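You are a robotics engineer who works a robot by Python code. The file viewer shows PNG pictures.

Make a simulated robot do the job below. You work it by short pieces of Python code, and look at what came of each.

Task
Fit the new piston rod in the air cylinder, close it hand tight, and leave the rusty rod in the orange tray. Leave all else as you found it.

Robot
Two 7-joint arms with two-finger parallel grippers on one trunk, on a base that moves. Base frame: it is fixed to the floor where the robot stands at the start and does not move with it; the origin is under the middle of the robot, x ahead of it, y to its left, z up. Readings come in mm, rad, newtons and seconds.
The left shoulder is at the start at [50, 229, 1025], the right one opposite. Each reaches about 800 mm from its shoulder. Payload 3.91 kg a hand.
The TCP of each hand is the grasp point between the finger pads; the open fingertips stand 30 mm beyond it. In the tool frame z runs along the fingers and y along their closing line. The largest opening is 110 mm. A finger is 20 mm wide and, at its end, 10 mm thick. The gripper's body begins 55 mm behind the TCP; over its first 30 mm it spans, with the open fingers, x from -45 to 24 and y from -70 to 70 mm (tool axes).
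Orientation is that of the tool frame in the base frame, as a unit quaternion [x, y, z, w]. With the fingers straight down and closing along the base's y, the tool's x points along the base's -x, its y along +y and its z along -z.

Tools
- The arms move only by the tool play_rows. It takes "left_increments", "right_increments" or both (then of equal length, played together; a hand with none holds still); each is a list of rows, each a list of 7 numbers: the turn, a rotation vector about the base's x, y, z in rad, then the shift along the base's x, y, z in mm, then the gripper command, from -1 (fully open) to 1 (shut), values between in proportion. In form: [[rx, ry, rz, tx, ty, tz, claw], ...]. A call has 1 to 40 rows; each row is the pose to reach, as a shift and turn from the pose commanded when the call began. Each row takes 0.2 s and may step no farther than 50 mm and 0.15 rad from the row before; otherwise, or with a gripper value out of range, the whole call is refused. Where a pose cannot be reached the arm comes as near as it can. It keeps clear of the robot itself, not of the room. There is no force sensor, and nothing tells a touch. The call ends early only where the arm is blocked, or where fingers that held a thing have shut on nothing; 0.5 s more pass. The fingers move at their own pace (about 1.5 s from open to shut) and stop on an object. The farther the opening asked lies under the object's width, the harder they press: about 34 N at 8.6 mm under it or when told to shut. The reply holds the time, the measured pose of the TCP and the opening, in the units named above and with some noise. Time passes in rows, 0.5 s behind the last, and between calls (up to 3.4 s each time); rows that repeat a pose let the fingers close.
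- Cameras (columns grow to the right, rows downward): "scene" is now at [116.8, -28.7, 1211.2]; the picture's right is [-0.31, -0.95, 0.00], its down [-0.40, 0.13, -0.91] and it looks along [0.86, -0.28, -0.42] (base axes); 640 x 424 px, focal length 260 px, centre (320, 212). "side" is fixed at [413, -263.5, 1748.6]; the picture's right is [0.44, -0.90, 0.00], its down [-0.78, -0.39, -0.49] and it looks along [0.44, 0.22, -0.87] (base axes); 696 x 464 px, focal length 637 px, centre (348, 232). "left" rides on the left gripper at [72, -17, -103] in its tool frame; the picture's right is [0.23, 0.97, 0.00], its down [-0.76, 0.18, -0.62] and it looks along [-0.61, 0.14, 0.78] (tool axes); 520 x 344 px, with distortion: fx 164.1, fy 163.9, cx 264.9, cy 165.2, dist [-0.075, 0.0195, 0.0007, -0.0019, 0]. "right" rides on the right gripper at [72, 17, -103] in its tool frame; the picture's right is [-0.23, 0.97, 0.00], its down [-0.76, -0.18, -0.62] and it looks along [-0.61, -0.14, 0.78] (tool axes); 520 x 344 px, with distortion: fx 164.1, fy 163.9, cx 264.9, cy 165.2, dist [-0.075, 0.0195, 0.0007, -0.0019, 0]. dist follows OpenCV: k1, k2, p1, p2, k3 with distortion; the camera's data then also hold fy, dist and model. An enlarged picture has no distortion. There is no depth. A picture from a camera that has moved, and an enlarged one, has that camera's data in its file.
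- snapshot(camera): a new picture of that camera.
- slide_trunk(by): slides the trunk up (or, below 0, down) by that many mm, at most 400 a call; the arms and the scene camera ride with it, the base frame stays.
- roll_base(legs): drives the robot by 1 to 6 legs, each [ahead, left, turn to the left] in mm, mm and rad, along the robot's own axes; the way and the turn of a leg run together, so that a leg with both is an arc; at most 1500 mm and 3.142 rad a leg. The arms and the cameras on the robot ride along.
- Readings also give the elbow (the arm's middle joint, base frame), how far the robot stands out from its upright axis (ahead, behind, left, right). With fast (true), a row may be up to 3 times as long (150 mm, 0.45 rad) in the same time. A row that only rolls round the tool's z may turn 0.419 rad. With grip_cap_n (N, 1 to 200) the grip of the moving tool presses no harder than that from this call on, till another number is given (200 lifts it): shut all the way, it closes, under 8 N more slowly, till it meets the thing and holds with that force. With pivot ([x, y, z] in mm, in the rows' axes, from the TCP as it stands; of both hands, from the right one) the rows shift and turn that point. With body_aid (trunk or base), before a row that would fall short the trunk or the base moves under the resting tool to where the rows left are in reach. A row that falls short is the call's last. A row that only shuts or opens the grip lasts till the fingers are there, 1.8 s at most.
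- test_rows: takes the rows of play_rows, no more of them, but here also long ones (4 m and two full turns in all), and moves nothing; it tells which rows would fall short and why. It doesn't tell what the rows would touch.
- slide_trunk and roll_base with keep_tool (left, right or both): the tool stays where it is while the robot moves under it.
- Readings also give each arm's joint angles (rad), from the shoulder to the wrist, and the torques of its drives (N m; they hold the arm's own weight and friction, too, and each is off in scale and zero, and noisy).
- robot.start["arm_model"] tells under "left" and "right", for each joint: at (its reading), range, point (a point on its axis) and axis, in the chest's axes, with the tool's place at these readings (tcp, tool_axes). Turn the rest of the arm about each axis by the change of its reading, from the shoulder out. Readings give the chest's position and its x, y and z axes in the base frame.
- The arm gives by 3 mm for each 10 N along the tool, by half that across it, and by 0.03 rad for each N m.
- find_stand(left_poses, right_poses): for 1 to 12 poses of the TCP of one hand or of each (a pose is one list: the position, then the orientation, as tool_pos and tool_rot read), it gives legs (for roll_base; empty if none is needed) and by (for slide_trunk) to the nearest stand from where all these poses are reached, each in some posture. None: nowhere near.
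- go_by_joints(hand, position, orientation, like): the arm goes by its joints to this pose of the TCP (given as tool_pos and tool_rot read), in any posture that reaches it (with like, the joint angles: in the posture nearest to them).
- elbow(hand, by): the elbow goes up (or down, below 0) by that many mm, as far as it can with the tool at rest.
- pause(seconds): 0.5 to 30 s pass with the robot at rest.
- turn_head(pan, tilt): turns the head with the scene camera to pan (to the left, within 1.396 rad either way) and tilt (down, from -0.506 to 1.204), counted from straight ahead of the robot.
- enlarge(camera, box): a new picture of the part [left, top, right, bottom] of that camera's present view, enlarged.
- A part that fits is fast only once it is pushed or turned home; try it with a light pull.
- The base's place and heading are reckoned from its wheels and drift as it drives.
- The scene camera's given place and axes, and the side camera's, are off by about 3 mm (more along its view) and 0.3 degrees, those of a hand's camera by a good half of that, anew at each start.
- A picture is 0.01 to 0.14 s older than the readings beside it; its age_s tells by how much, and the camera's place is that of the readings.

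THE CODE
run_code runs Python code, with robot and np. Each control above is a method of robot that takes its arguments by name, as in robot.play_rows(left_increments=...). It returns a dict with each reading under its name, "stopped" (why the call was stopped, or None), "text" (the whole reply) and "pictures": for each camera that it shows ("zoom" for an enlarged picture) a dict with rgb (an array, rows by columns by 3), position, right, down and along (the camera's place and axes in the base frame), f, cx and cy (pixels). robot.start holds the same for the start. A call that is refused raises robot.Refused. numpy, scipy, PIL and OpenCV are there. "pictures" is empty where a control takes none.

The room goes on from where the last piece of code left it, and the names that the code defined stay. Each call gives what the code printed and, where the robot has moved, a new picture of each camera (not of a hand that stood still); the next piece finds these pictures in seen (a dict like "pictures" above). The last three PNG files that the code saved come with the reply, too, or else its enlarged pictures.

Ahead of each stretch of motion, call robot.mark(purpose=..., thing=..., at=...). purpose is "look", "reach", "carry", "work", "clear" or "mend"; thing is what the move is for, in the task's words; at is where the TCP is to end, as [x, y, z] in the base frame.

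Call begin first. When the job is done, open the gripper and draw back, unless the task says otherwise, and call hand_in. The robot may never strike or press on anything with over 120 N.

Request:
begin()

```text
The code runs in /workdir/runs/start0.
time: 0.0
left_tool_pos: [519.3, 160.6, 1005.5]
left_tool_rot: [0.0, 1.0, 0.0, -0.001]
left_grip_width: 110.1
left_joint angles: [1.695, 0.485, -1.203, 1.337, 1.583, -2.011, 0.874]
left_joint torques: [14.49, -0.36, 5.08, 0.16, 0.03, 0.01, -0.11]
left_elbow: [329.8, 356.8, 1067.0]
right_tool_pos: [354.8, -219.1, 1002.1]
right_tool_rot: [0.0, 1.0, 0.0, 0.0]
right_grip_width: 109.9
right_joint angles: [1.693, 0.927, -1.117, 2.065, -1.218, 2.011, -1.908]
right_joint torques: [11.58, -1.54, 3.74, -2.55, 0.06, 0.05, 0.09]
right_elbow: [250.4, -466.3, 1060.3]
trunk travel left (down, up): [-245.0, 258.0]
robot x, y, heading: [-0.5, 1.7, 0.0]
stands out: [567.0, 295.0, 429.0, 535.0]
chest position: [0.4, -0.7, 1025.1]
chest axes: [[1.0, 0.0, 0.0], [0.0, 1.0, 0.0], [0.0, 0.0, 1.0]]
head pan, tilt: [-0.318, 0.438]
at 0 s; pictures: scene, right, left, side
```

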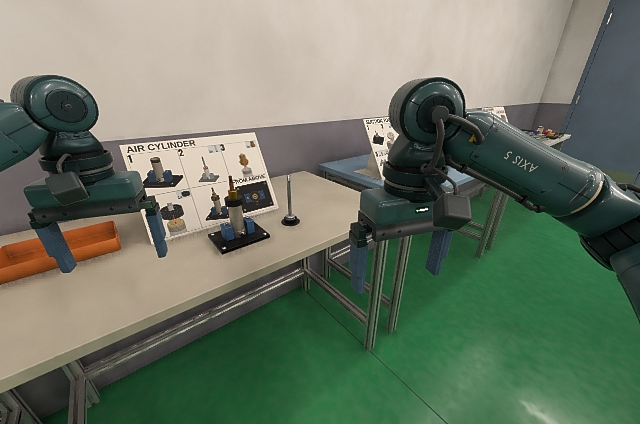

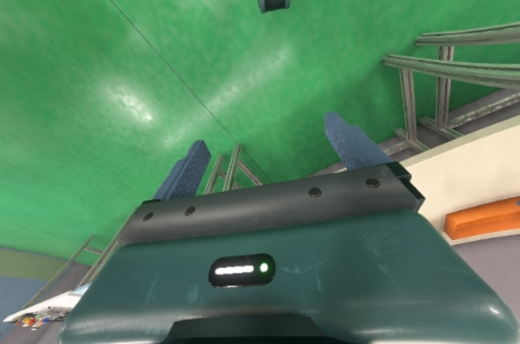

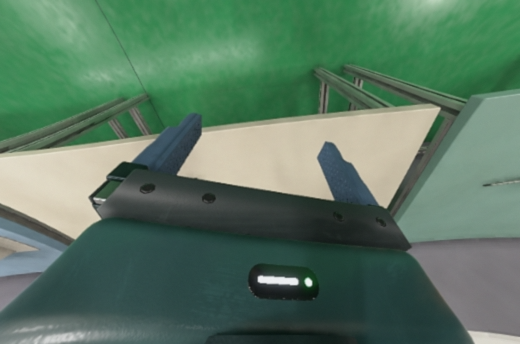

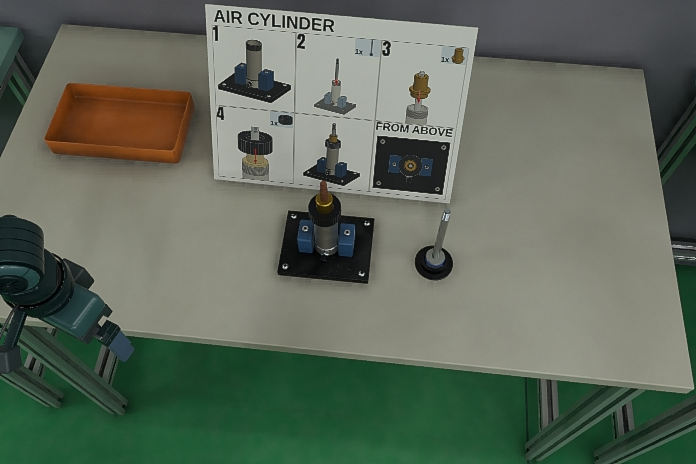

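```python
from PIL import Image
def sv(r,name,key='zoom'):
    Image.fromarray(r['pictures'][key]['rgb']).save(name)
r=robot.enlarge(camera='side',box=[200,0,480,210]); sv(r,'a.png'); print(r['pictures']['zoom']['rgb'].shape)
r=robot.enlarge(camera='side',box=[265,170,385,290]); sv(r,'b.png')
r=robot.enlarge(camera='side',box=[385,190,485,290]); sv(r,'c.png')
print(robot.start.keys()); print(robot.start['arm_model'])
```

```text
(464, 696, 3)
dict_keys(['stopped', 'text', 'time', 'left_tool_pos', 'left_tool_rot', 'left_grip_width', 'left_joint angles', 'left_joint torques', 'left_elbow', 'right_tool_pos', 'right_tool_rot', 'right_grip_width', 'right_joint angles', 'right_joint torques', 'right_elbow', 'trunk travel left (down, up)', 'robot x, y, heading', 'stands out', 'chest position', 'chest axes', 'head pan, tilt', 'pictures', 'arm_model'])
{'left': {'at': [1.69506, 0.4845, -1.20271, 1.33605, 1.58319, -2.0101, 0.87493], 'range': [[-1.15192, 2.96706], [-0.40143, 2.56563], [-2.56563, 2.56563], [0.03491, 2.51327], [-2.86234, 2.86234], [-2.00713, 2.00713], [-3.00197, 3.00197]], 'point': [[50.0, 164.6, 0.0], [50.0, 229.0, 0.0], [131.7, 272.3, 10.2], [329.9, 356.9, 42.2], [400.9, 303.1, 83.3], [519.3, 161.4, 170.0], [519.3, 161.4, 115.0]], 'axis': [[0.0, -1.0, 0.0], [-0.124, 0.0, 0.9923], [-0.878, -0.4658, -0.1097], [0.282, -0.3184, -0.905], [-0.5802, 0.6946, -0.4252], [-0.7675, -0.6411, 0.0], [0.0, 0.0, 1.0]], 'slides': [False, False, False, False, False, False, False], 'tcp': [519.3, 161.4, -20.0], 'tool_axes': [[-1.0, 0.0, 0.0], [0.0, 1.0, 0.0], [0.0, 0.0, -1.0]]}, 'right': {'at': [1.69367, 0.92729, -1.11736, 2.06525, -1.21772, 2.00992, -1.90695], 'range': [[-1.15192, 2.96706], [-0.40143, 2.56563], [-2.56563, 2.56563], [0.03491, 2.51327], [-2.86234, 2.86234], [-2.00713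, 2.00713], [-3.00197, 3.00197]], 'point': [[50.0, -164.6, 0.0], [50.0, -229.0, 0.0], [105.4, -303.4, 6.8], [247.8, -466.2, 33.2], [293.2, -393.2, 80.3], [354.1, -218.9, 167.1], [354.1, -218.9, 112.1]], 'axis': [[0.0, -1.0, 0.0], [0.1225, 0.0, -0.9925], [0.5954, -0.8, 0.0735], [-0.4579, -0.2628, 0.8492], [0.2985, 0.8544, 0.4254], [-0.9441, 0.3298, 0.0002], [-0.0001, 0.0002, -1.0]], 'slides': [False, False, False, False, False, False, False], 'tcp': [354.1, -218.8, -22.9], 'tool_axes': [[-1.0, -0.0002, 0.0001], [-0.0002, 1.0, 0.0002], [-0.0001, 0.0002, -1.0]]}}
at 0 s; pictures: a.png, b.png, c.png
```

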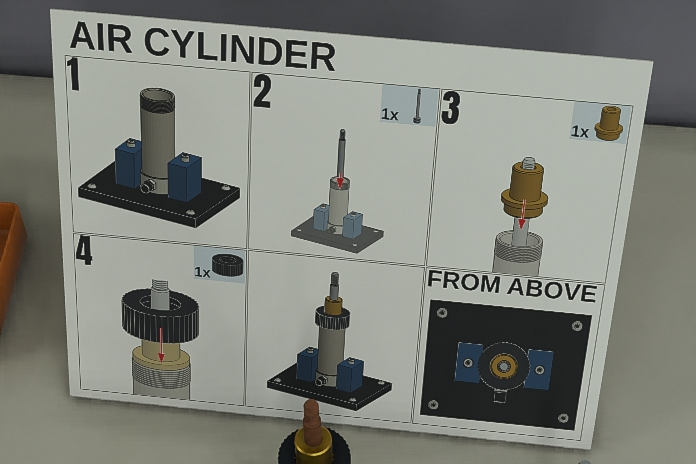

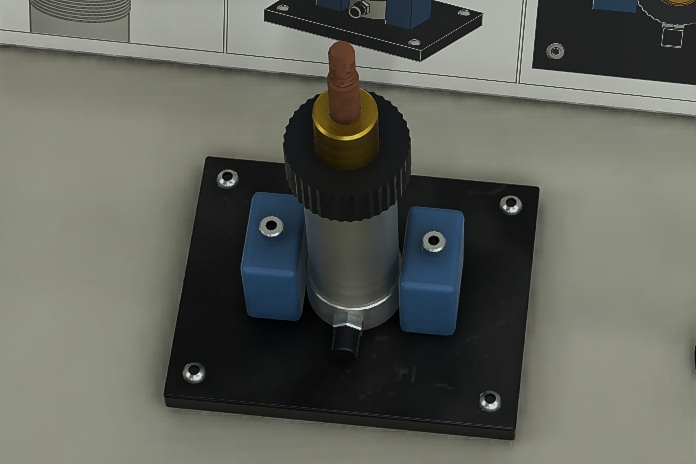

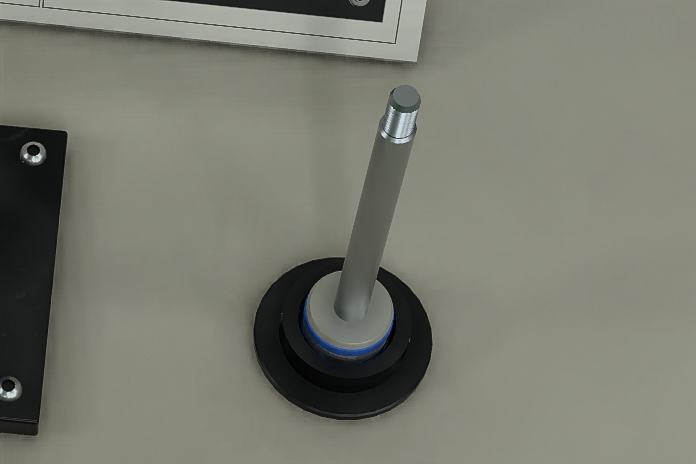

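```python
Z={}
def zoom(cam,box,name):
    r=robot.enlarge(camera=cam,box=box); p=r['pictures']['zoom']; Z[name]=p; Image.fromarray(p['rgb']).save(name+'.png'); 
    print(name,{k:(np.round(v,4).tolist() if not isinstance(v,str) else v) for k,v in p.items() if k!='rgb'},p['rgb'].shape); return p
zoom('scene',[185,165,305,265],'s1')
zoom('side',[290,30,470,130],'i1')
zoom('side',[210,100,370,200],'i2')
for k,p in robot.start['pictures'].items(): print(k,{a:b for a,b in p.items() if a!='rgb'})
```

```text
s1 {'position': [116.8, -28.7, 1211.2], 'right': [-0.3124, -0.9499, 0.0], 'down': [-0.4033, 0.1326, -0.9054], 'along': [0.8601, -0.2829, -0.4246], 'f': 1103.0, 'cx': 638.0, 'cy': 199.3, 'age_s': 0.083} (424, 640, 3)
i1 {'position': [413.0, -263.5, 1748.6], 'right': [0.4445, -0.8958, 0.0], 'down': [-0.7806, -0.3873, -0.4906], 'along': [0.4395, 0.218, -0.8714], 'f': 2464.7, 'cx': 224.3, 'cy': 819.7, 'age_s': 0.078} (464, 696, 3)
i2 {'position': [413.0, -263.5, 1748.6], 'right': [0.4445, -0.8958, 0.0], 'down': [-0.7806, -0.3873, -0.4906], 'along': [0.4395, 0.218, -0.8714], 'f': 2772.8, 'cx': 600.3, 'cy': 588.7, 'age_s': 0.078} (464, 696, 3)
scene {'position': array([ 116.8,  -28.7, 1211.2]), 'right': array([-0.3124, -0.9499,  0.    ]), 'down': array([-0.4033,  0.1326, -0.9054]), 'along': array([ 0.8601, -0.2829, -0.4246]), 'f': 260.1, 'cx': 320.0, 'cy': 212.0, 'age_s': 0.083}
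right {'position': array([ 281.5, -201.3, 1106.3]), 'right': array([ 0.2271,  0.9739, -0.0013]), 'down': array([ 0.7621, -0.1769,  0.6229]), 'along': array([ 0.6064, -0.1425, -0.7823]), 'f': 164.1, 'cx': 264.9, 'cy': 165.2, 'fy': 163.9, 'dist': array([-0.075 ,  0.0195,  0.0007, -0.0019,  0.    ]), 'model': 'radial', 'age_s': 0.073}
left {'position': array([ 446.8,  145.3, 1110. ]), 'right': array([-2.281e-01,  9.736e-01, -4.000e-04]), 'down': array([0.7618, 0.1787, 0.6227]), 'along': array([ 0.6064,  0.1417, -0.7825]), 'f': 164.1, 'cx': 264.9, 'cy': 165.2, 'fy': 163.9, 'dist': array([-0.075 ,  0.0195,  0.0007, -0.0019,  0.    ]), 'model': 'radial', 'age_s': 0.078}
side {'position': array([ 413. , -263.5, 1748.6]), 'right': array([ 0.4445, -0.8958,  0.    ]), 'down': array([-0.7806, -0.3873, -0.4906]), 'along': array([ 0.4395,  0.218 , -0.8714]), 'f': 637.4, 'cx': 348.0, 'cy': 232.0, 'age_s': 0.078}
at 0 s; pictures: s1.png, i1.png, i2.png
```

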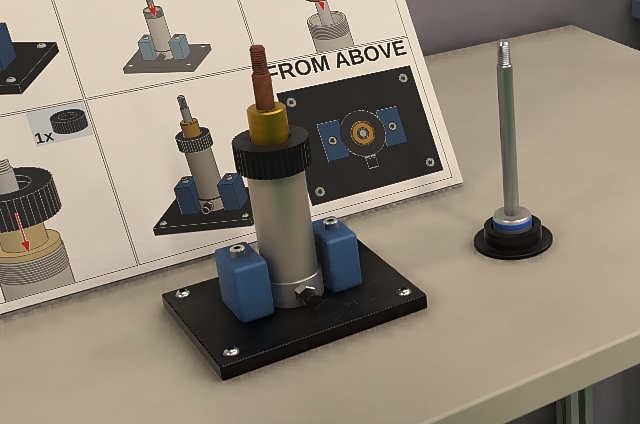

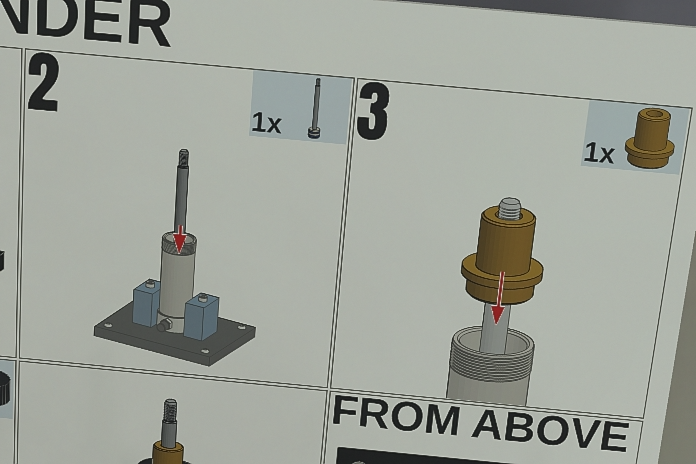

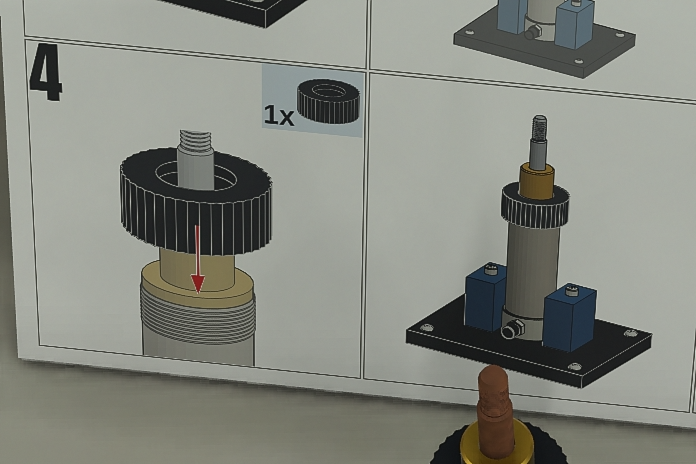

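```python
zoom('scene',[190,170,280,230],'s2')
zoom('side',[280,175,370,235],'d2')
zoom('scene',[240,168,336,232],'s3')
```

```text
s2 {'position': [116.8, -28.7, 1211.2], 'right': [-0.3124, -0.9499, 0.0], 'down': [-0.4033, 0.1326, -0.9054], 'along': [0.8601, -0.2829, -0.4246], 'f': 1838.4, 'cx': 920.7, 'cy': 296.8, 'age_s': 0.083} (424, 640, 3)
d2 {'position': [413.0, -263.5, 1748.6], 'right': [0.4445, -0.8958, 0.0], 'down': [-0.7806, -0.3873, -0.4906], 'along': [0.4395, 0.218, -0.8714], 'f': 4929.3, 'cx': 525.9, 'cy': 440.8, 'age_s': 0.078} (464, 696, 3)
s3 {'position': [116.8, -28.7, 1211.2], 'right': [-0.3124, -0.9499, 0.0], 'down': [-0.4033, 0.1326, -0.9054], 'along': [0.8601, -0.2829, -0.4246], 'f': 1723.5, 'cx': 532.0, 'cy': 291.5, 'age_s': 0.083} (424, 640, 3)
at 0 s; pictures: s2.png, d2.png, s3.png
```

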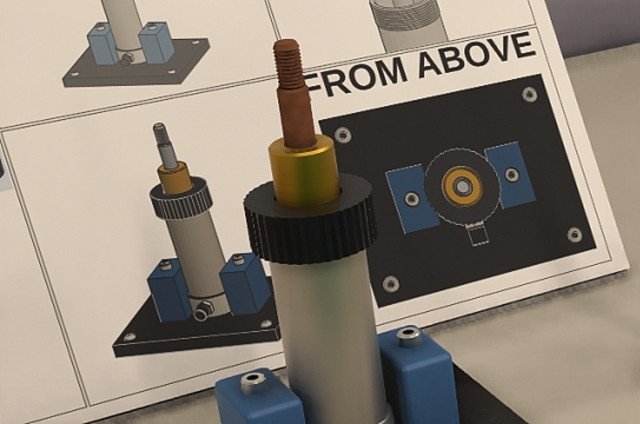

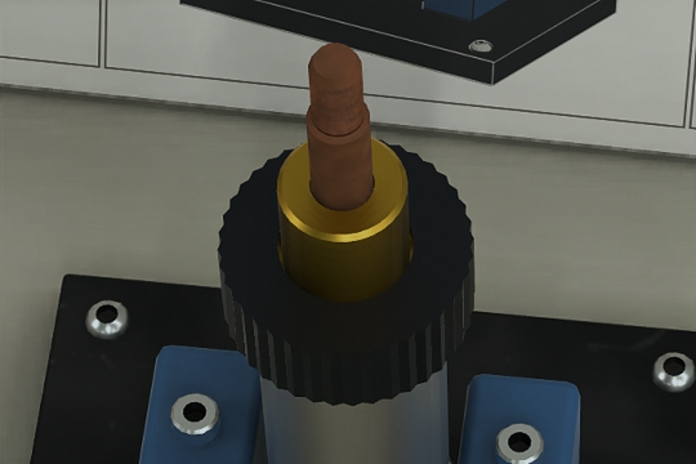

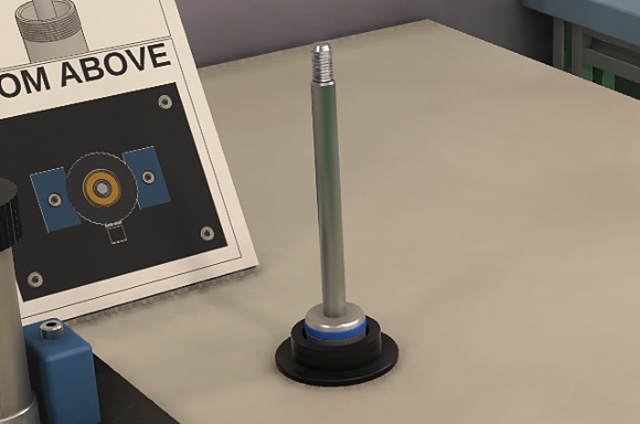

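```python
def ray(p,u,v):
    d=np.array(p['along'])+np.array(p['right'])*(u-p['cx'])/p['f']+np.array(p['down'])*(v-p['cy'])/p['f']
    return np.array(p['position'],float),d/np.linalg.norm(d)
def tri(*obs):
    A=np.zeros((3,3));b=np.zeros(3);R=[]
    for p,u,v in obs:
        o,d=ray(p,u,v);M=np.eye(3)-np.outer(d,d);A+=M;b+=M@o;R.append((o,M))
    x=np.linalg.solve(A,b);return np.round(x,1),[round(float(np.linalg.norm(M@(x-o))),2) for o,M in R]
def onz(p,u,v,z):
    o,d=ray(p,u,v);return np.round(o+d*(z-o[2])/d[2],1)
def proj(p,X):
    X=np.array(X,float)-p['position'];z=X@p['along']
    return np.stack([p['cx']+p['f']*(X@p['right'])/z,p['cy']+p['f']*(X@p['down'])/z],-1)
zoom('side',[265,170,385,290],'b');zoom('side',[385,190,485,290],'c')
print('rusty top',tri((Z['s2'],286,44),(Z['d2'],335,64)))
print('brass top',tri((Z['s2'],301,146),(Z['d2'],342,185)))
print('nut top',tri((Z['s2'],308,196),(Z['d2'],346,248)))
print('new top',tri((Z['s3'],320,45),(Z['c'],405,97)))
print('new piston top',tri((Z['s3'],335,315),(Z['c'],351,307)))
print('screw FL',tri((Z['s1'],231,351),(Z['b'],193,371)))
print('screw FR',tri((Z['s1'],405,291),(Z['b'],490,399)))
print('screw BL',tri((Z['s1'],182,293),(Z['b'],227,177)))
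print('blue screw L',tri((Z['s1'],237,247),(Z['b'],271,225)))
print('blue screw R',tri((Z['s1'],332,220),(Z['b'],434,240)))
print('plate FL top',tri((Z['s1'],221,367),(Z['b'],164,396)))
print('plate FR top',tri((Z['s1'],427,294),(Z['b'],515,429)))
print('plate FL bot',tri((Z['s1'],222,380),(Z['b'],165,407)))
print('plate FR bot',tri((Z['s1'],427,307),(Z['b'],514,440)))
S=robot.start['pictures']
print('table far right corner',tri((Z['s3'],428,19),(S['side'],644,69)))
```

```text
b {'position': [413.0, -263.5, 1748.6], 'right': [0.4445, -0.8958, 0.0], 'down': [-0.7806, -0.3873, -0.4906], 'along': [0.4395, 0.218, -0.8714], 'f': 2464.7, 'cx': 436.9, 'cy': 239.7, 'age_s': 0.078} (464, 696, 3)
c {'position': [413.0, -263.5, 1748.6], 'right': [0.4445, -0.8958, 0.0], 'down': [-0.7806, -0.3873, -0.4906], 'along': [0.4395, 0.218, -0.8714], 'f': 2957.6, 'cx': -55.7, 'cy': 194.9, 'age_s': 0.078} (464, 696, 3)
rusty top (array([847.3,  -9.3, 997.1]), [0.24, 0.24])
brass top (array([847.7,  -9.1, 954.9]), [0.31, 0.31])
nut top (array([847. ,  -9.2, 933.6]), [0.06, 0.06])
new top (array([ 900.1, -180.3,  969.5]), [0.04, 0.04])
new piston top (array([ 901.1, -180.6,  826.3]), [0.11, 0.11])
screw FL (array([781.1,  33.7, 814.8]), [0.39, 0.39])
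screw FR (array([824.9, -84.6, 814.9]), [0.65, 0.65])
screw BL (array([871.1,  67. , 815.1]), [0.06, 0.06])
blue screw L (array([835.5,  22.6, 862.7]), [0.1, 0.1])
blue screw R (array([859.1, -41.4, 862.5]), [0.64, 0.64])
plate FL top (array([766.2,  39.7, 813. ]), [0.14, 0.14])
plate FR top (array([817.7, -99.4, 813.6]), [0.38, 0.38])
plate FL bot (array([765.6,  40.2, 803.5]), [0.18, 0.18])
plate FR bot (array([817.8, -99. , 802.8]), [0.02, 0.02])
table far right corner (array([1486.8, -388.1,  801.8]), [1.11, 1.11])
at 0 s; pictures: b.png, c.png
```

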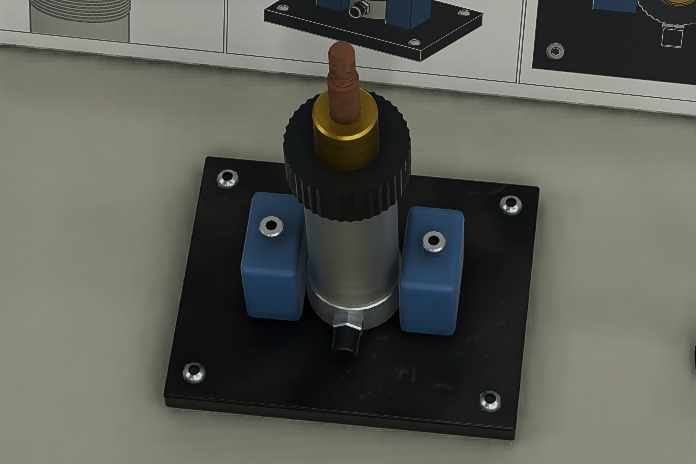

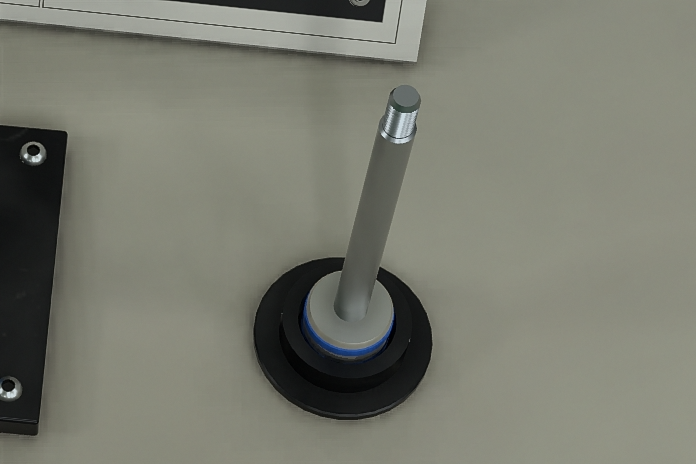

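```python
zoom('side',[30,65,210,185],'t1')
zoom('scene',[0,195,150,295],'t2')
zoom('scene',[90,115,300,255],'t3')
sd=S['side']
for n,(u,v) in dict(e1=(130,334),e2=(693,390),e3=(62,24),e4=(644,69),sb1=(214,180),sb2=(450,203)).items(): print(n,onz(sd,u,v,803))
print('sign TL',tri((sd,205,4),(S['scene'],120,145)))
print('sign TR',tri((sd,478,27),(S['scene'],254,132)))
```

```text
t1 {'position': [413.0, -263.5, 1748.6], 'right': [0.4445, -0.8958, 0.0], 'down': [-0.7806, -0.3873, -0.4906], 'along': [0.4395, 0.218, -0.8714], 'f': 2464.7, 'cx': 1229.6, 'cy': 645.7, 'age_s': 0.078} (464, 696, 3)
t2 {'position': [116.8, -28.7, 1211.2], 'right': [-0.3124, -0.9499, 0.0], 'down': [-0.4033, 0.1326, -0.9054], 'along': [0.8601, -0.2829, -0.4246], 'f': 1103.0, 'cx': 1356.8, 'cy': 72.1, 'age_s': 0.083} (424, 640, 3)
t3 {'position': [116.8, -28.7, 1211.2], 'right': [-0.3124, -0.9499, 0.0], 'down': [-0.4033, 0.1326, -0.9054], 'along': [0.8601, -0.2829, -0.4246], 'f': 787.9, 'cx': 698.6, 'cy': 293.8, 'age_s': 0.083} (424, 640, 3)
e1 [574.8 196.8 803. ]
e2 [ 876.4 -609.   803. ]
e3 [1070.8  728.7  803. ]
e4 [1484.9 -388.9  803. ]
sb1 [879.  234.6 803. ]
sb2 [1021.2 -160.7  803. ]
sign TL (array([1018.2,  281.1, 1068.1]), [0.43, 0.43])
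sign TR (array([1158.6, -110.3, 1067.8]), [0.68, 0.68])
at 0 s; pictures: t1.png, t2.png, t3.png
```

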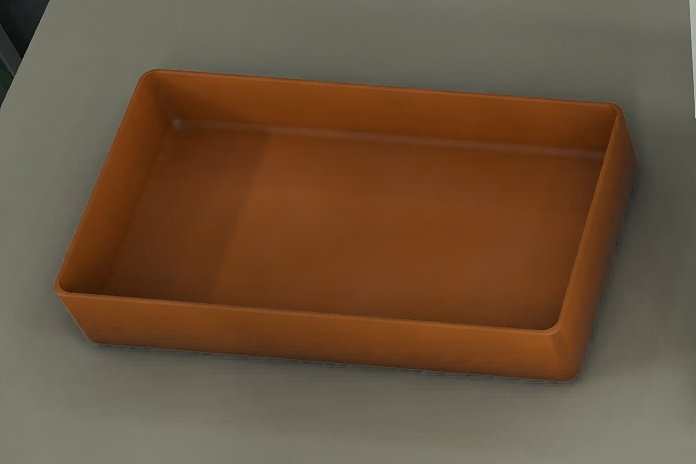

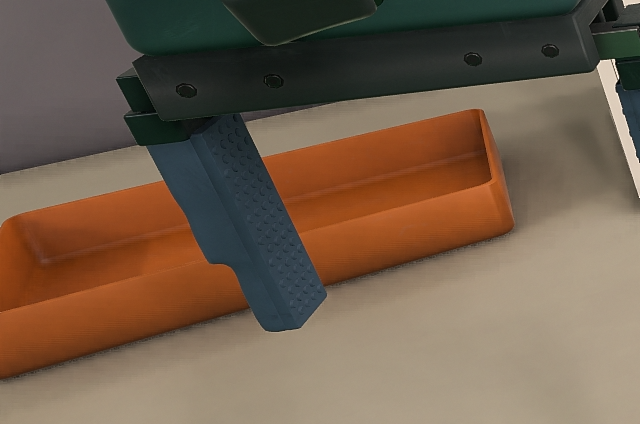

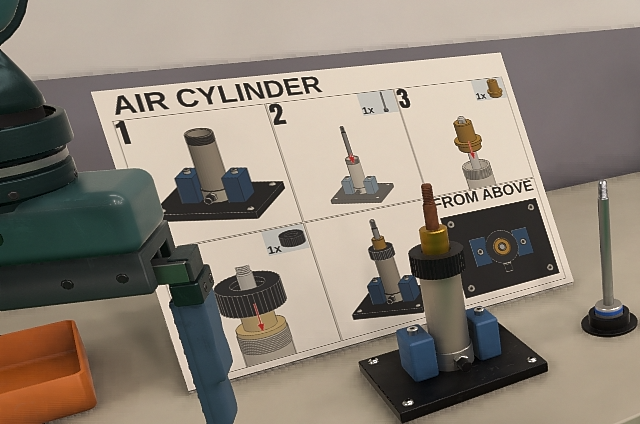

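```python
print('tray BR',tri((Z['t1'],620,104),(Z['t2'],481,109)))
print('tray FR',tri((Z['t1'],556,333),(Z['t2'],495,182)))
print('tray BL',tri((Z['t1'],146,71),(Z['t2'],8,218)))
for n,(u,v) in dict(BL=(146,71),BR=(620,104),FR=(556,333),FL=(57,291)).items(): print(n,onz(Z['t1'],u,v,848))
print(onz(Z['t1'],92,343,803),onz(Z['t1'],575,379,803))
th=np.arctan2(876.4-574.8,196.8+609);print(th,np.degrees(th))
U=np.array([np.cos(th),np.sin(th),0]);V=np.array([-np.sin(th),np.cos(th),0])
for n,p in dict(cyl=(847.3,-9.2),new=(900.5,-180.4),edge=(574.8,196.8),sb1=(879,234.6),sb2=(1021.2,-160.7),st=(1018,281),tl=(1070.8,728.7),tr=(1484.9,-388.9)).items(): print(n,np.round([U[:2]@p,V[:2]@p],1))
for n,(u,v) in dict(BL=(146,71),BR=(620,104),FR=(556,333),FL=(57,291)).items(): p=onz(Z['t1'],u,v,848);print(n,np.round([U@p,V@p]))
q=[0,1,0,0]
print(robot.find_stand(left_poses=[[847,-9,950]+q,[847,-9,1100]+q,[820,420,900]+q],right_poses=[[847,-9,950]+q,[847,-9,1100]+q,[900,-180,950]+q]))
```

```text
tray BR (array([1008.7,  359.5,  840.8]), [0.63, 0.63])
tray FR (array([880.4, 310.4, 841.7]), [0.05, 0.05])
tray BL (array([923.5, 578.8, 841.5]), [0.72, 0.72])
BL [919.9 571.8 848. ]
BR [1004.1  355.3  848. ]
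FR [877.2 306.3 848. ]
FL [795.8 523.7 848. ]
[797.9 528.1 803. ] [882.1 311.8 803. ]
0.3581449221750767 20.52019249467322
cyl [ 790.3 -305.6]
new [ 780.1 -484.6]
edge [607.3 -17.2]
sb1 [905.5 -88.4]
sb2 [ 900.1 -508.5]
st [1051.9  -93.7]
tl [1258.3  307.1]
tr [1254.4 -884.7]
BL [1062.  213.]
BR [1065.  -19.]
FR [929. -21.]
FL [929. 212.]
{'stopped': None, 'text': 'legs: [[375.0, 0.0, 0.0]]\nby: 200.0', 'legs': [[375.0, 0.0, 0.0]], 'by': 200.0, 'pictures': {}}
at 0 s; pictures: scene, side
```

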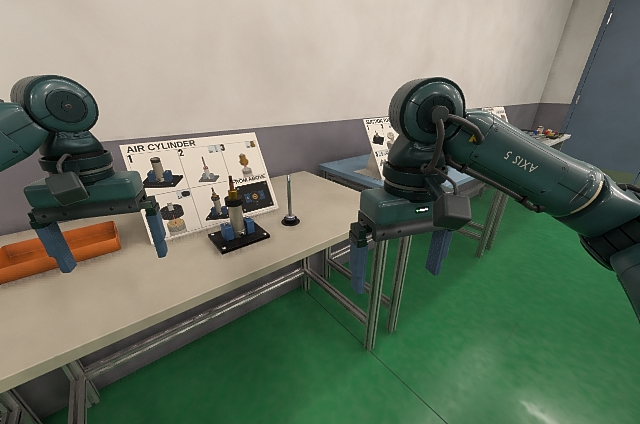

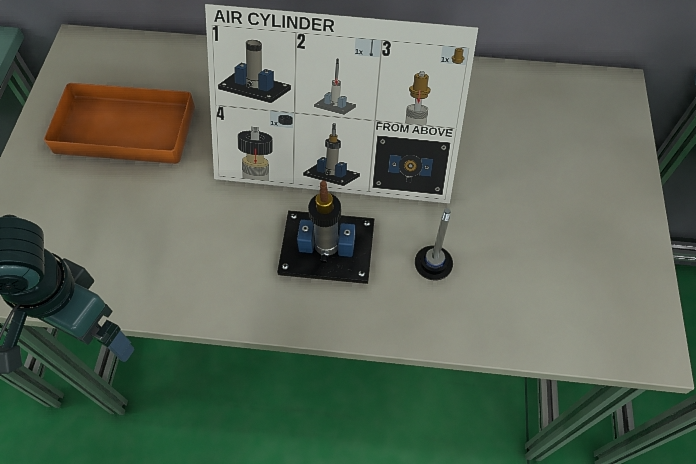

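```python
from scipy.spatial.transform import Rotation as Rot, Slerp
def show(r,keys=None):
    print(r['text'] if keys is None else {k:r[k] for k in keys})
robot.mark(purpose='reach',thing='air cylinder',at=[705,-219,1187])
r=robot.slide_trunk(by=185); print(r['stopped'],r['left_tool_pos'],r['right_tool_pos'])
if r['stopped'] is None and r['left_tool_pos'][2]>1150:
    r=robot.roll_base(legs=[[350,0,0]]); print(r['stopped'])
    r=robot.turn_head(pan=0.0,tilt=0.85); show(r)
```

```text
None [518.8, 161.5, 1189.1] [353.3, -218.0, 1186.7]
None
time: 6.3
left_tool_pos: [870.6, 157.5, 1191.0]
left_tool_rot: [0.001, 1.0, 0.0, 0.0]
left_grip_width: 110.1
left_joint angles: [1.7, 0.485, -1.208, 1.333, 1.587, -2.009, 0.874]
left_joint torques: [14.48, 0.03, 4.59, 0.26, 0.06, 0.0, -0.09]
left_elbow: [683.0, 351.1, 1254.0]
right_tool_pos: [705.4, -222.4, 1187.0]
right_tool_rot: [0.002, 1.0, 0.0, 0.0]
right_grip_width: 109.9
right_joint angles: [1.698, 0.927, -1.119, 2.063, -1.215, 2.011, -1.908]
right_joint torques: [11.52, -1.42, 3.8, -2.51, 0.05, 0.09, 0.09]
right_elbow: [595.3, -469.5, 1243.7]
trunk travel left (down, up): [-429.0, 74.0]
robot x, y, heading: [349.0, -0.4, -0.003]
stands out: [567.0, 295.0, 429.0, 535.0]
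chest position: [350.9, -2.1, 1208.5]
chest axes: [[1.0, -0.0036, -0.0001], [0.0036, 1.0, 0.0], [0.0001, 0.0, 1.0]]
head pan, tilt: [0.0, 0.852]
at 6 s; pictures: scene, right, left, side
```

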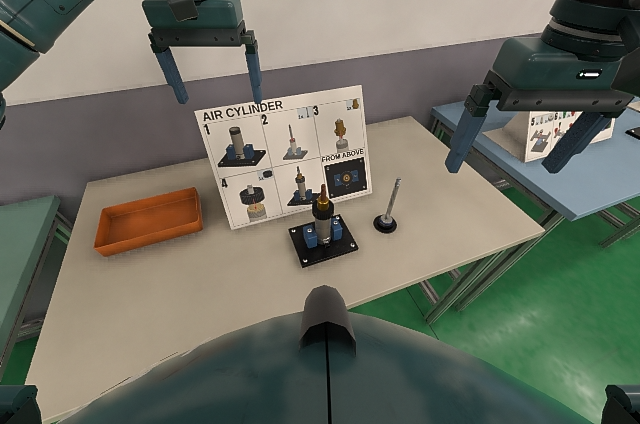

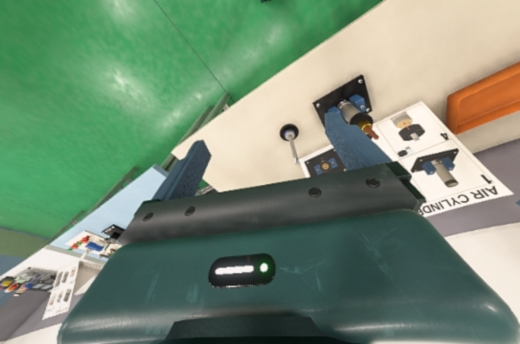

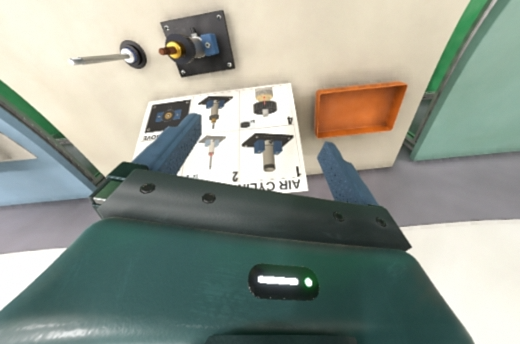

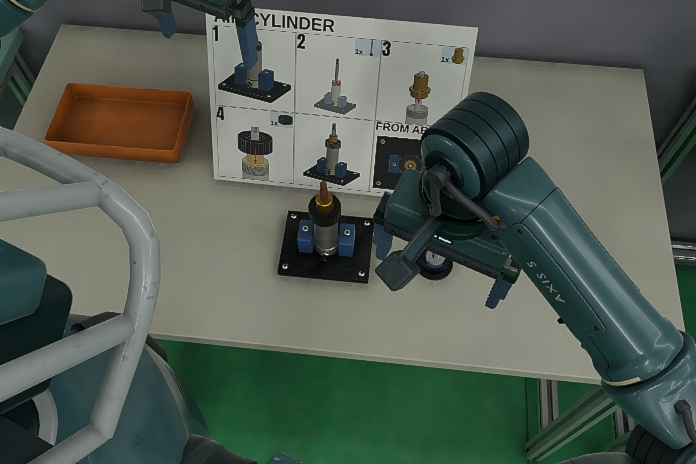

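```python
last=r
zoom('scene',[270,172,420,272],'s4')
zoom('left',[140,5,250,80],'l4')
zoom('right',[270,70,405,165],'r4')
```

```text
s4 {'position': [458.5, -2.1, 1359.2], 'right': [-0.0041, -1.0, 0.0], 'down': [-0.752, 0.003, -0.6591], 'along': [0.6591, -0.0027, -0.752], 'f': 1103.0, 'cx': 214.0, 'cy': 169.6, 'age_s': 0.079} (424, 640, 3)
l4 {'position': [798.3, 140.9, 1294.2], 'right': [-0.2235, 0.9748, -0.0004], 'down': [0.7623, 0.175, 0.6231], 'along': [0.6074, 0.1389, -0.7822], 'f': 664.9, 'cx': 561.5, 'cy': 699.8, 'age_s': 0.074} (347, 520, 3)
r4 {'position': [630.8, -205.2, 1291.1], 'right': [0.2319, 0.9727, -0.0002], 'down': [0.7611, -0.1813, 0.6228], 'along': [0.6058, -0.1446, -0.7824], 'f': 556.9, 'cx': -4.3, 'cy': 347.2, 'age_s': 0.069} (347, 520, 3)
at 6 s; pictures: s4.png, l4.png, r4.png
```

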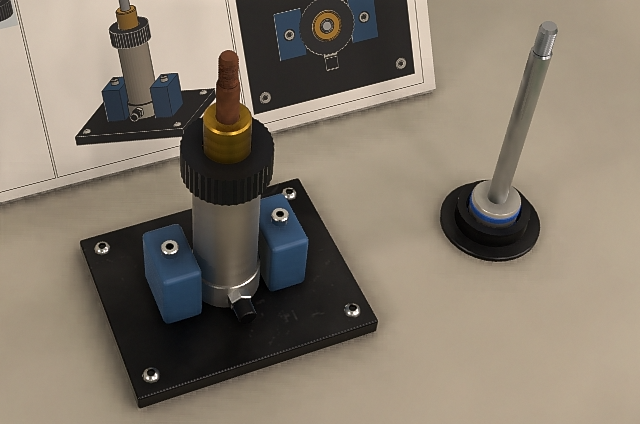

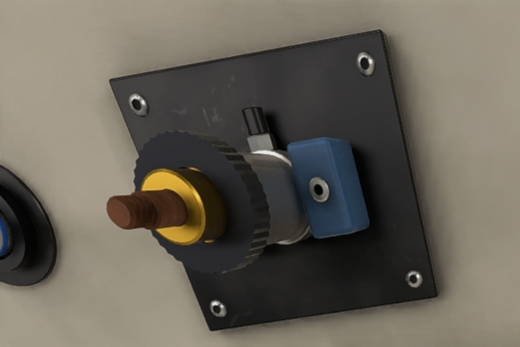

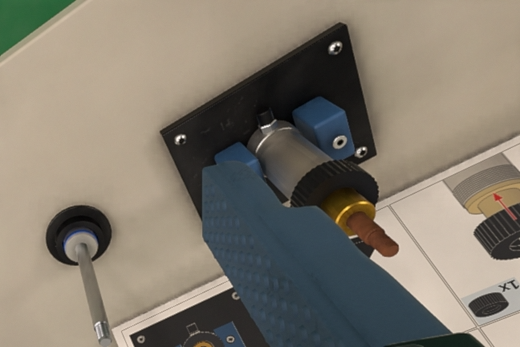

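```python
s,l,rr=Z['s4'],Z['l4'],Z['r4']
for n,a,b,c in [('rod top',(228,57),(118,212),(391,249)),('FL',(151,374),(366,62),(336,47)),('FR',(353,309),(137,103),(180,139)),('BL',(101,247),(415,279),(362,152)),('blueL',(169,246),(319,189),(340,142))]:
    print(n,tri((s,*a),(l,*b),(rr,*c)),tri((l,*b),(rr,*c)))
print('BR',tri((s,289,192),(l,217,309)))
print('new top',tri((s,548,27),(rr,104,345)), onz(s,548,27,969.5), onz(s,495,197,826.3))
AM=robot.start['arm_model']
def fk(hand,q,full=False):
    m=AM[hand];R=np.eye(3);t=np.zeros(3);pts=[]
    for i in range(7):
        a=np.array(m['axis'][i]);a=a/np.linalg.norm(a);p=np.array(m['point'][i])
        pts.append(R@p+t)
        Ri=Rot.from_rotvec(a*(q[i]-m['at'][i])).as_matrix()
        t=R@(p-Ri@p)+t;R=R@Ri
    C=np.array(last['chest axes']).T;c=np.array(last['chest position'])
    P=C@(R@np.array(m['tcp'])+t)+c;RR=C@R@np.array(m['tool_axes']).T
    return (P,RR,[C@p+c for p in pts]) if full else (P,RR)
from scipy.optimize import least_squares
def ik(hand,P,R,q0,w=0.3):
    rg=np.array(AM[hand]['range']);q0=np.clip(q0,rg[:,0]+1e-4,rg[:,1]-1e-4)
    def f(q):
        p,r=fk(hand,q);return np.r_[p-P,300*Rot.from_matrix(r@R.T).as_rotvec(),w*(q-q0)]
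    s=least_squares(f,q0,bounds=(rg[:,0],rg[:,1]));return s.x,np.linalg.norm(s.fun[:6])
R0=np.diag([-1.,1,-1])
def Rz(a): return Rot.from_rotvec([0,0,a]).as_matrix()
print(fk('right',last['right_joint angles'])[0],fk('left',last['left_joint angles'])[0])
q=np.array(last['right_joint angles'])
for P in [(780,-110,1120),(847,-9,1060),(847,-9,947),(847,-9,1060),(760,-130,835),(900,-180,945),(900,-180,1085),(847,-9,1085)]:
    q,e=ik('right',np.array(P),R0,q);print(P,q.round(2),round(e,1),fk('right',q,1)[2][3].round())
```

```text
rod top (array([845. , -12. , 996.2]), [2.9, 1.1, 3.37]) (array([844.5, -13.1, 994. ]), [1.72, 1.72])
FL (array([778.1,  30.7, 814.8]), [3.88, 0.51, 4.02]) (array([777. ,  30.4, 809.2]), [0.95, 0.95])
FR (array([821.5, -87.7, 814.9]), [4.16, 0.38, 4.33]) (array([820.8, -89.6, 810. ]), [1.44, 1.44])
BL (array([869.5,  64.5, 812.9]), [3.73, 0.1, 3.82]) (array([869.3,  64.3, 807.8]), [1.14, 1.14])
blueL (array([833.8,  20.2, 860.7]), [3.7, 0.05, 3.74]) (array([833.2,  19.4, 856.2]), [1.05, 1.05])
BR (array([911.6, -52.1, 820.7]), [0.39, 0.39])
new top (array([ 906.1, -185.1,  961.1]), [2.41, 2.41]) [ 899.8 -180.9  969.5] [ 901.9 -180.6  826.3]
[ 704.2053063  -222.33170571 1186.66491447] [ 871.01329424  157.9185618  1189.28707746]
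(780, -110, 1120) [ 1.61  0.55 -1.29  1.8  -1.47  1.85 -1.88] 0.0 [ 674. -378. 1224.]
(847, -9, 1060) [ 1.55  0.19 -1.41  1.35 -1.62  1.72 -1.99] 0.0 [ 708. -272. 1206.]
(847, -9, 947) [ 1.38  0.19 -1.52  1.33 -1.76  1.54 -2.01] 0.0 [ 702. -272. 1151.]
(847, -9, 1060) [ 1.55  0.19 -1.41  1.35 -1.62  1.72 -1.99] 0.0 [ 708. -272. 1206.]
(760, -130, 835) [ 1.16  0.62 -1.65  1.77 -1.97  1.34 -1.93] 0.0 [ 641. -395. 1102.]
(900, -180, 945) [ 1.38  0.54 -1.49  1.31 -1.73  1.51 -2.37] 0.0 [ 671. -374. 1157.]
(900, -180, 1085) [ 1.6   0.53 -1.4   1.32 -1.59  1.76 -2.36] 0.0 [ 676. -373. 1220.]
(847, -9, 1085) [ 1.61  0.19 -1.41  1.34 -1.58  1.75 -1.99] 0.0 [ 708. -270. 1223.]
at 6 s; pictures: none, as the robot has not moved
```

```python
Zv=np.array([0,0,1.])
def uv(u,v,z): return U*u+V*v+Zv*z
def frame(x,z): 
    x=np.array(x,float);z=np.array(z,float);return np.column_stack([x,np.cross(z,x),z])
RL_h=frame(-Zv,-V)   # left hand level, camera below
RL_d=frame(V,-Zv)
q=np.array(last['left_joint angles'])
for P,R in [(uv(800,-130,1100),Rot.from_rotvec(0.5*Rot.from_matrix(RL_h@R0.T).as_rotvec()).as_matrix()@R0),(uv(790,-116,1000),RL_h),(uv(790,-286,950),RL_h),(uv(790,-286,1070),RL_h),(uv(830,0,1050),Rot.from_rotvec(U*0.78).as_matrix()@RL_h),(uv(990,65,930),RL_d),(uv(990,65,840),RL_d)]:
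    q,e=ik('left',P,R,q);pts=fk('left',q,1)[2];print(P.round(),q.round(2),round(e,1),pts[3].round(),pts[5].round())
CMD={'left':[np.array([870.8,157.3,1190.0]),Rz(-0.0035)@R0,-1.0],'right':[np.array([704.6,-222.3,1186.8]),Rz(-0.0035)@R0,-1.0]}
def claw(w): return float(np.clip(1-w/55,-1,1))
def ease(n,a=0.25):
    t=(np.arange(n)+.5)/n;v=np.minimum(1,np.minimum(t,1-t)/a+0.15);return np.cumsum(v)/v.sum()
def rows_of(hand,poses):
    P0,Rc,_=CMD[hand];out=[];prev=np.zeros(3)
    for P,R,c in poses:
        rv=Rot.from_matrix(R@Rc.T).as_rotvec();n=np.linalg.norm(rv)
        if n>1e-6:
            rv=min([rv*(1+k*2*np.pi/n) for k in(-1,0,1)],key=lambda x:np.linalg.norm(x-prev))
        prev=rv;out.append([float(x) for x in (*rv,*(np.array(P)-P0),c)])
    return out
def play(left=None,right=None,test=False,**kw):
    global last
    if left and right:
        n=max(len(left),len(right));left=left+[left[-1]]*(n-len(left));right=right+[right[-1]]*(n-len(right))
    a={}
    if left:a['left_increments']=rows_of('left',left)
    if right:a['right_increments']=rows_of('right',right)
    if test:
        r=robot.test_rows(**a);print(r['text']);return r
    r=robot.play_rows(**a,**kw);last=r
    for h,ps in(('left',left),('right',right)):
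        if ps:
            CMD[h]=[np.array(ps[-1][0],float),ps[-1][1],ps[-1][2]]
            e=Rot.from_matrix(Rot.from_quat(r[h+'_tool_rot']).as_matrix()@CMD[h][1].T).as_rotvec()
            print(h,'t',r['time'],'cmd',CMD[h][0].round(1),'err',(np.array(r[h+'_tool_pos'])-CMD[h][0]).round(1),e.round(3),'w',r[h+'_grip_width'],'q',r[h+'_joint angles'],'tq',r[h+'_joint torques'])
    if r['stopped']: print('STOPPED',r['stopped'],r['text'])
    return r
def line(hand,P,R=None,c=None,n=None,start=None,step=35):
    P0,Ra,c0=start or CMD[hand];R=Ra if R is None else R;c=c0 if c is None else c;P=np.array(P,float)
    rv=Rot.from_matrix(R@Ra.T).as_rotvec()
    if n is None:n=int(max(2,np.ceil(1.25*np.linalg.norm(P-P0)/step),np.ceil(1.25*np.linalg.norm(rv)/0.145)))
    return [(P0+(P-P0)*s,Rot.from_rotvec(rv*s).as_matrix()@Ra,c) for s in ease(n)]
Lp=line('left',uv(790,-116,1000),RL_h);print(len(Lp))
play(left=Lp,test=True)
P0=CMD['right'][0];P1=np.array([846,-11,1075.]);P2=np.array([846,-11,1040.])
Rp=[]
for i in range(1,33):
    s=min(1,i/22);s=s*s*(3-2*s)
    P=P0+(P1-P0)*s+(P2-P1)*max(0,(i-16)/16)
    Rp.append((P,Rz(-4.7*i/32)@R0,claw(80)))
play(right=Rp,test=True)
play(left=Lp,right=Rp,test=True)
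```

```text
[ 795.  159. 1100.] [ 1.26  1.18 -1.14  2.23  1.41 -0.95  0.56] 0.0 [ 534.  506. 1175.] [ 704.  263. 1230.]
[ 781.  168. 1000.] [ 1.09  1.22 -1.7   1.87  0.4   0.66  0.69] 0.0 [ 511.  511. 1149.] [ 714.  346. 1000.]
[840.   9. 950.] [ 0.95  0.7  -1.55  1.6   0.49  0.42  0.54] 0.0 [ 606.  410. 1063.] [774. 187. 950.]
[ 840.    9. 1070.] [ 1.2   0.81 -1.56  1.85  0.56  0.22  0.69] 0.0 [ 616.  437. 1127.] [ 774.  187. 1070.]
[ 777.  291. 1050.] [ 1.51  1.47 -1.58  1.93 -0.97  0.97  2.17] 0.0 [ 453.  533. 1205.] [ 730.  417. 1184.]
[904. 408. 930.] [ 1.56  0.87 -1.88  1.1  -1.43  1.29  2.14] 0.0 [ 618.  450. 1201.] [ 904.  408. 1120.]
[904. 408. 840.] [ 1.37  0.77 -1.88  0.93 -1.41  1.13  2.08] 0.0 [ 632.  428. 1156.] [ 904.  408. 1030.]
17
every row is in reach
every row is in reach
every row is in reach
at 6 s; pictures: scene, side
```

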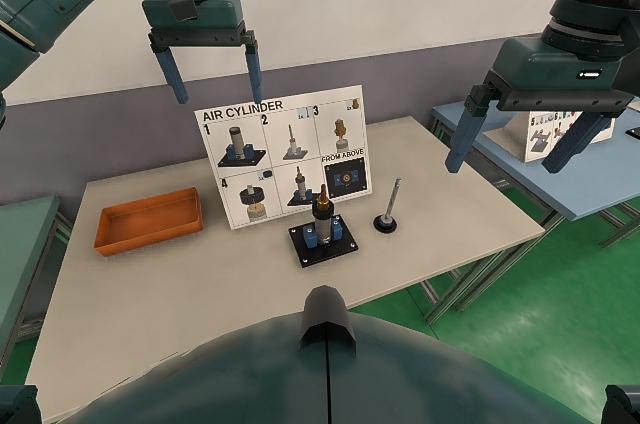

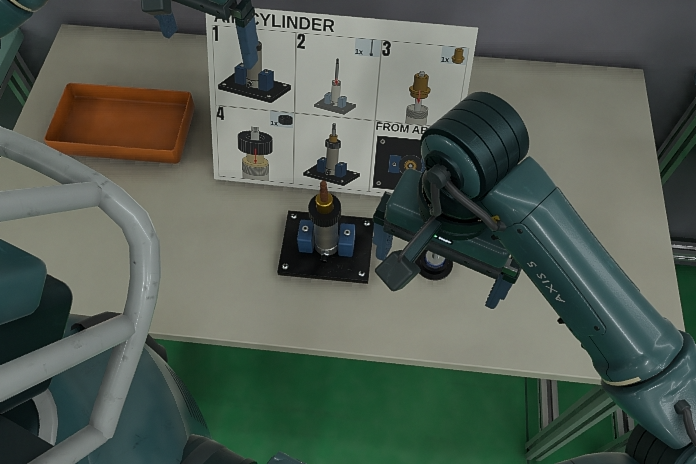

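```python
robot.mark(purpose='reach',thing='ring nut of the air cylinder',at=[846,-11,947])
Rp=line('right',[846,-11,1070],Rz(-1.9)@R0,claw(80),n=17)
r=play(left=Lp,right=Rp)
OBS={}
def hz(hand,box,name):
    r=robot.enlarge(camera=hand,box=[int(b) for b in box]);p=r['pictures']['zoom'];Z[name]=p;Image.fromarray(p['rgb']).save(name+'.png')
    OBS[name]=dict(hand=hand,cmd={h:[CMD[h][0].copy(),CMD[h][1].copy()] for h in CMD},r={k:v for k,v in r.items() if k not in('pictures','text')});return p
print(r['left_elbow'],r['right_elbow'],r['chest position'])
```

```text
left t 10.1 cmd [ 780.5  168.3 1000. ] err [-0.3  0.9  0.5] [-0.001  0.001  0.005] w 110.1 q [0.093, 0.922, -0.379, 1.874, 2.471, -0.735, -1.597] tq [6.53, 6.03, 4.19, 3.66, 0.57, 0.05, -0.05]
right t 10.1 cmd [ 846.  -11. 1070.] err [-0.9  0.4  0.7] [-0.004 -0.001 -0.003] w 80.2 q [1.73, 0.204, -1.637, 1.358, -1.414, 1.574, -0.093] tq [17.06, 0.23, 4.26, -0.97, 0.05, 0.0, 0.06]
[439.0, 471.4, 1019.8] [705.9, -275.5, 1255.2] [351.5, -1.9, 1208.9]
at 10 s; pictures: scene, right, left, side
```

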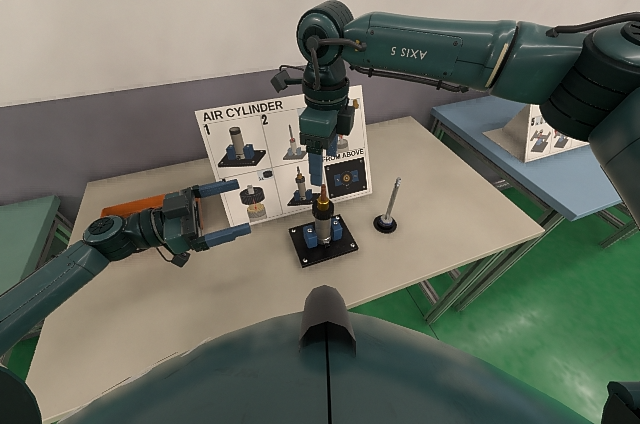

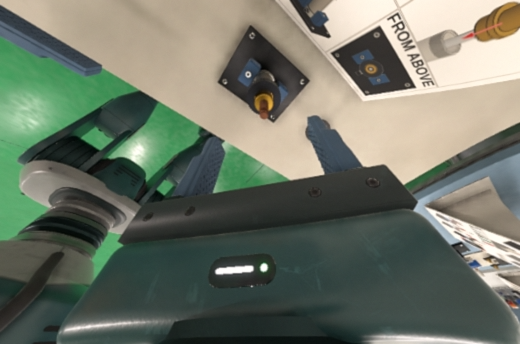

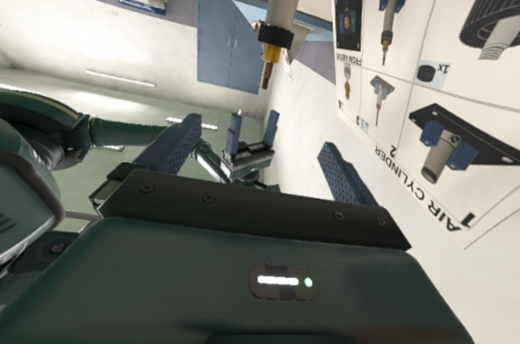

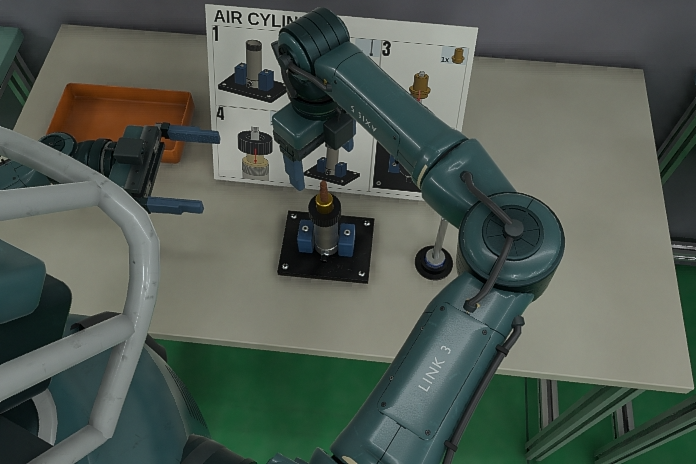

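```python
hz('right',[190,20,350,126],'rA')
hz('left',[200,0,350,100],'lA')
hz('scene',[260,145,395,235],'sA')
print(OBS['rA']['r'].keys())
for n in ['rA','lA','sA']: print(n,{k:np.round(v,4).tolist() for k,v in Z[n].items() if k!='rgb'})
```

```text
dict_keys(['stopped', '2.98 times; it has an f, cx and cy of its own'])
rA {'position': [885.3, 52.2, 1173.0], 'right': [0.846, -0.5332, 0.0015], 'down': [-0.4168, -0.6597, 0.6254], 'along': [-0.3324, -0.5297, -0.7803], 'f': 489.0, 'cx': 241.8, 'cy': 464.2, 'age_s': 0.079}
lA {'position': [729.2, 260.2, 928.3], 'right': [0.9104, 0.3447, -0.2289], 'down': [-0.0539, 0.6474, 0.7602], 'along': [0.4102, -0.6799, 0.608], 'f': 506.6, 'cx': 223.9, 'cy': 550.9, 'age_s': 0.085}
sA {'position': [458.5, -2.0, 1359.8], 'right': [-0.0039, -1.0, 0.0001], 'down': [-0.7521, 0.0029, -0.659], 'along': [0.659, -0.0026, -0.7521], 'f': 1225.6, 'cx': 284.7, 'cy': 315.6, 'age_s': 0.089}
at 10 s; pictures: rA.png, lA.png, sA.png
```

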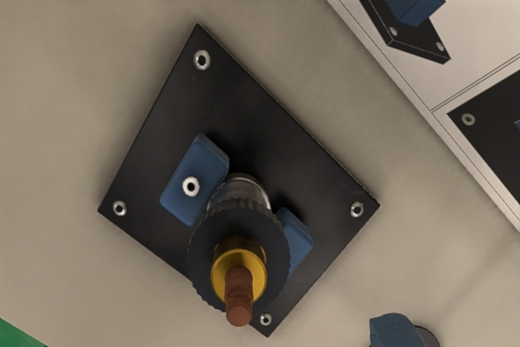

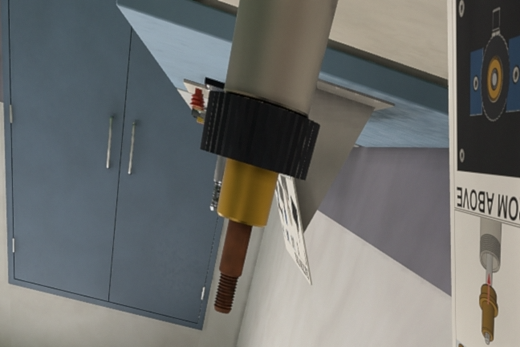

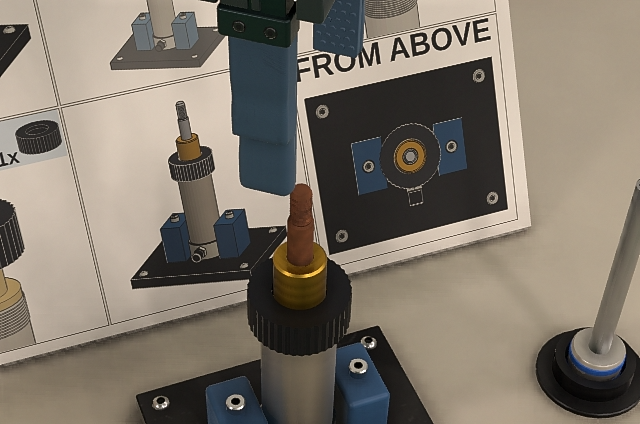

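```python
import cv2
def hz(hand,box,name,save=True):
    r=robot.enlarge(camera=hand,box=[int(b) for b in box]);p=r['pictures']['zoom'];Z[name]=p
    if save:Image.fromarray(p['rgb']).save(name+'.png')
    OBS[name]=dict(hand=hand,cmd={h:[CMD[h][0].copy(),CMD[h][1].copy()] for h in CMD},r={k:v for k,v in last.items() if k not in('pictures','text')});return p
def rect(p,O,ex,ey,xr,yr,s=6,name=None,grid=10,gain=1.0):
    xs=np.arange(xr[0],xr[1],1/s)+.5/s;ys=np.arange(yr[1],yr[0],-1/s)-.5/s
    X=np.array(O,float)+xs[None,:,None]*np.array(ex)+ys[:,None,None]*np.array(ey)
    m=(proj(p,X)-0.5).astype(np.float32);im=cv2.remap(p['rgb'],m[...,0],m[...,1],cv2.INTER_CUBIC)
    im=(255*(im/255.)**(1/gain)).astype(np.uint8);raw=im.copy()
    if grid:
        o=im.copy()
        for x in range(int(np.ceil(xr[0]/grid))*grid,int(xr[1]),grid):
            u=int((x-xr[0])*s);cv2.line(o,(u,0),(u,im.shape[0]),(0,255,255),1)
        for y in range(int(np.ceil(yr[0]/grid))*grid,int(yr[1]),grid):
            v=int((yr[1]-y)*s);cv2.line(o,(0,v),(im.shape[1],v),(0,255,255),1)
        im=cv2.addWeighted(o,.25,im,.75,0)
        for x in range(int(np.ceil(xr[0]/grid))*grid,int(xr[1]),grid):cv2.putText(im,str(x),(int((x-xr[0])*s)+2,10),0,.35,(255,255,0),1)
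        for y in range(int(np.ceil(yr[0]/grid))*grid,int(yr[1]),grid):cv2.putText(im,str(y),(0,int((yr[1]-y)*s)-2),0,.35,(255,255,0),1)
    if name:Image.fromarray(im).save(name+'.png')
    return im
print(tri((Z['rA'],238.5,315),(Z['lA'],222,312)),onz(Z['rA'],238.5,315,996))
Rp=[(np.array([846,-11,1070-60*s]),Rz(-1.9-2.8*s)@R0,claw(80)) for s in np.arange(1,20)/19]
r=play(right=Rp)
hz('right',[170,25,370,157],'rB')
hz('left',[200,0,350,100],'lB',False)
rect(Z['lB'],[846,-11,0],-U,Zv,(-60,60),(890,1030),name='lBr',gain=1.5)
print(Z['rB']['position'])
```

```text
(array([846.6,  -7.1, 996.1]), [0.28, 0.28]) [846.9  -7.  996. ]
right t 14.4 cmd [ 846.  -11. 1010.] err [0.2 1.1 0. ] [-0.004  0.004 -0.001] w 80.2 q [1.742, 0.183, -1.85, 1.372, -1.351, 1.372, 2.7] tq [17.67, -0.11, 4.45, -2.67, 0.01, 0.12, 0.07]
[ 830.1  -82.6 1115. ]
at 14 s; pictures: scene, right, left, side, rB.png, lBr.png
```

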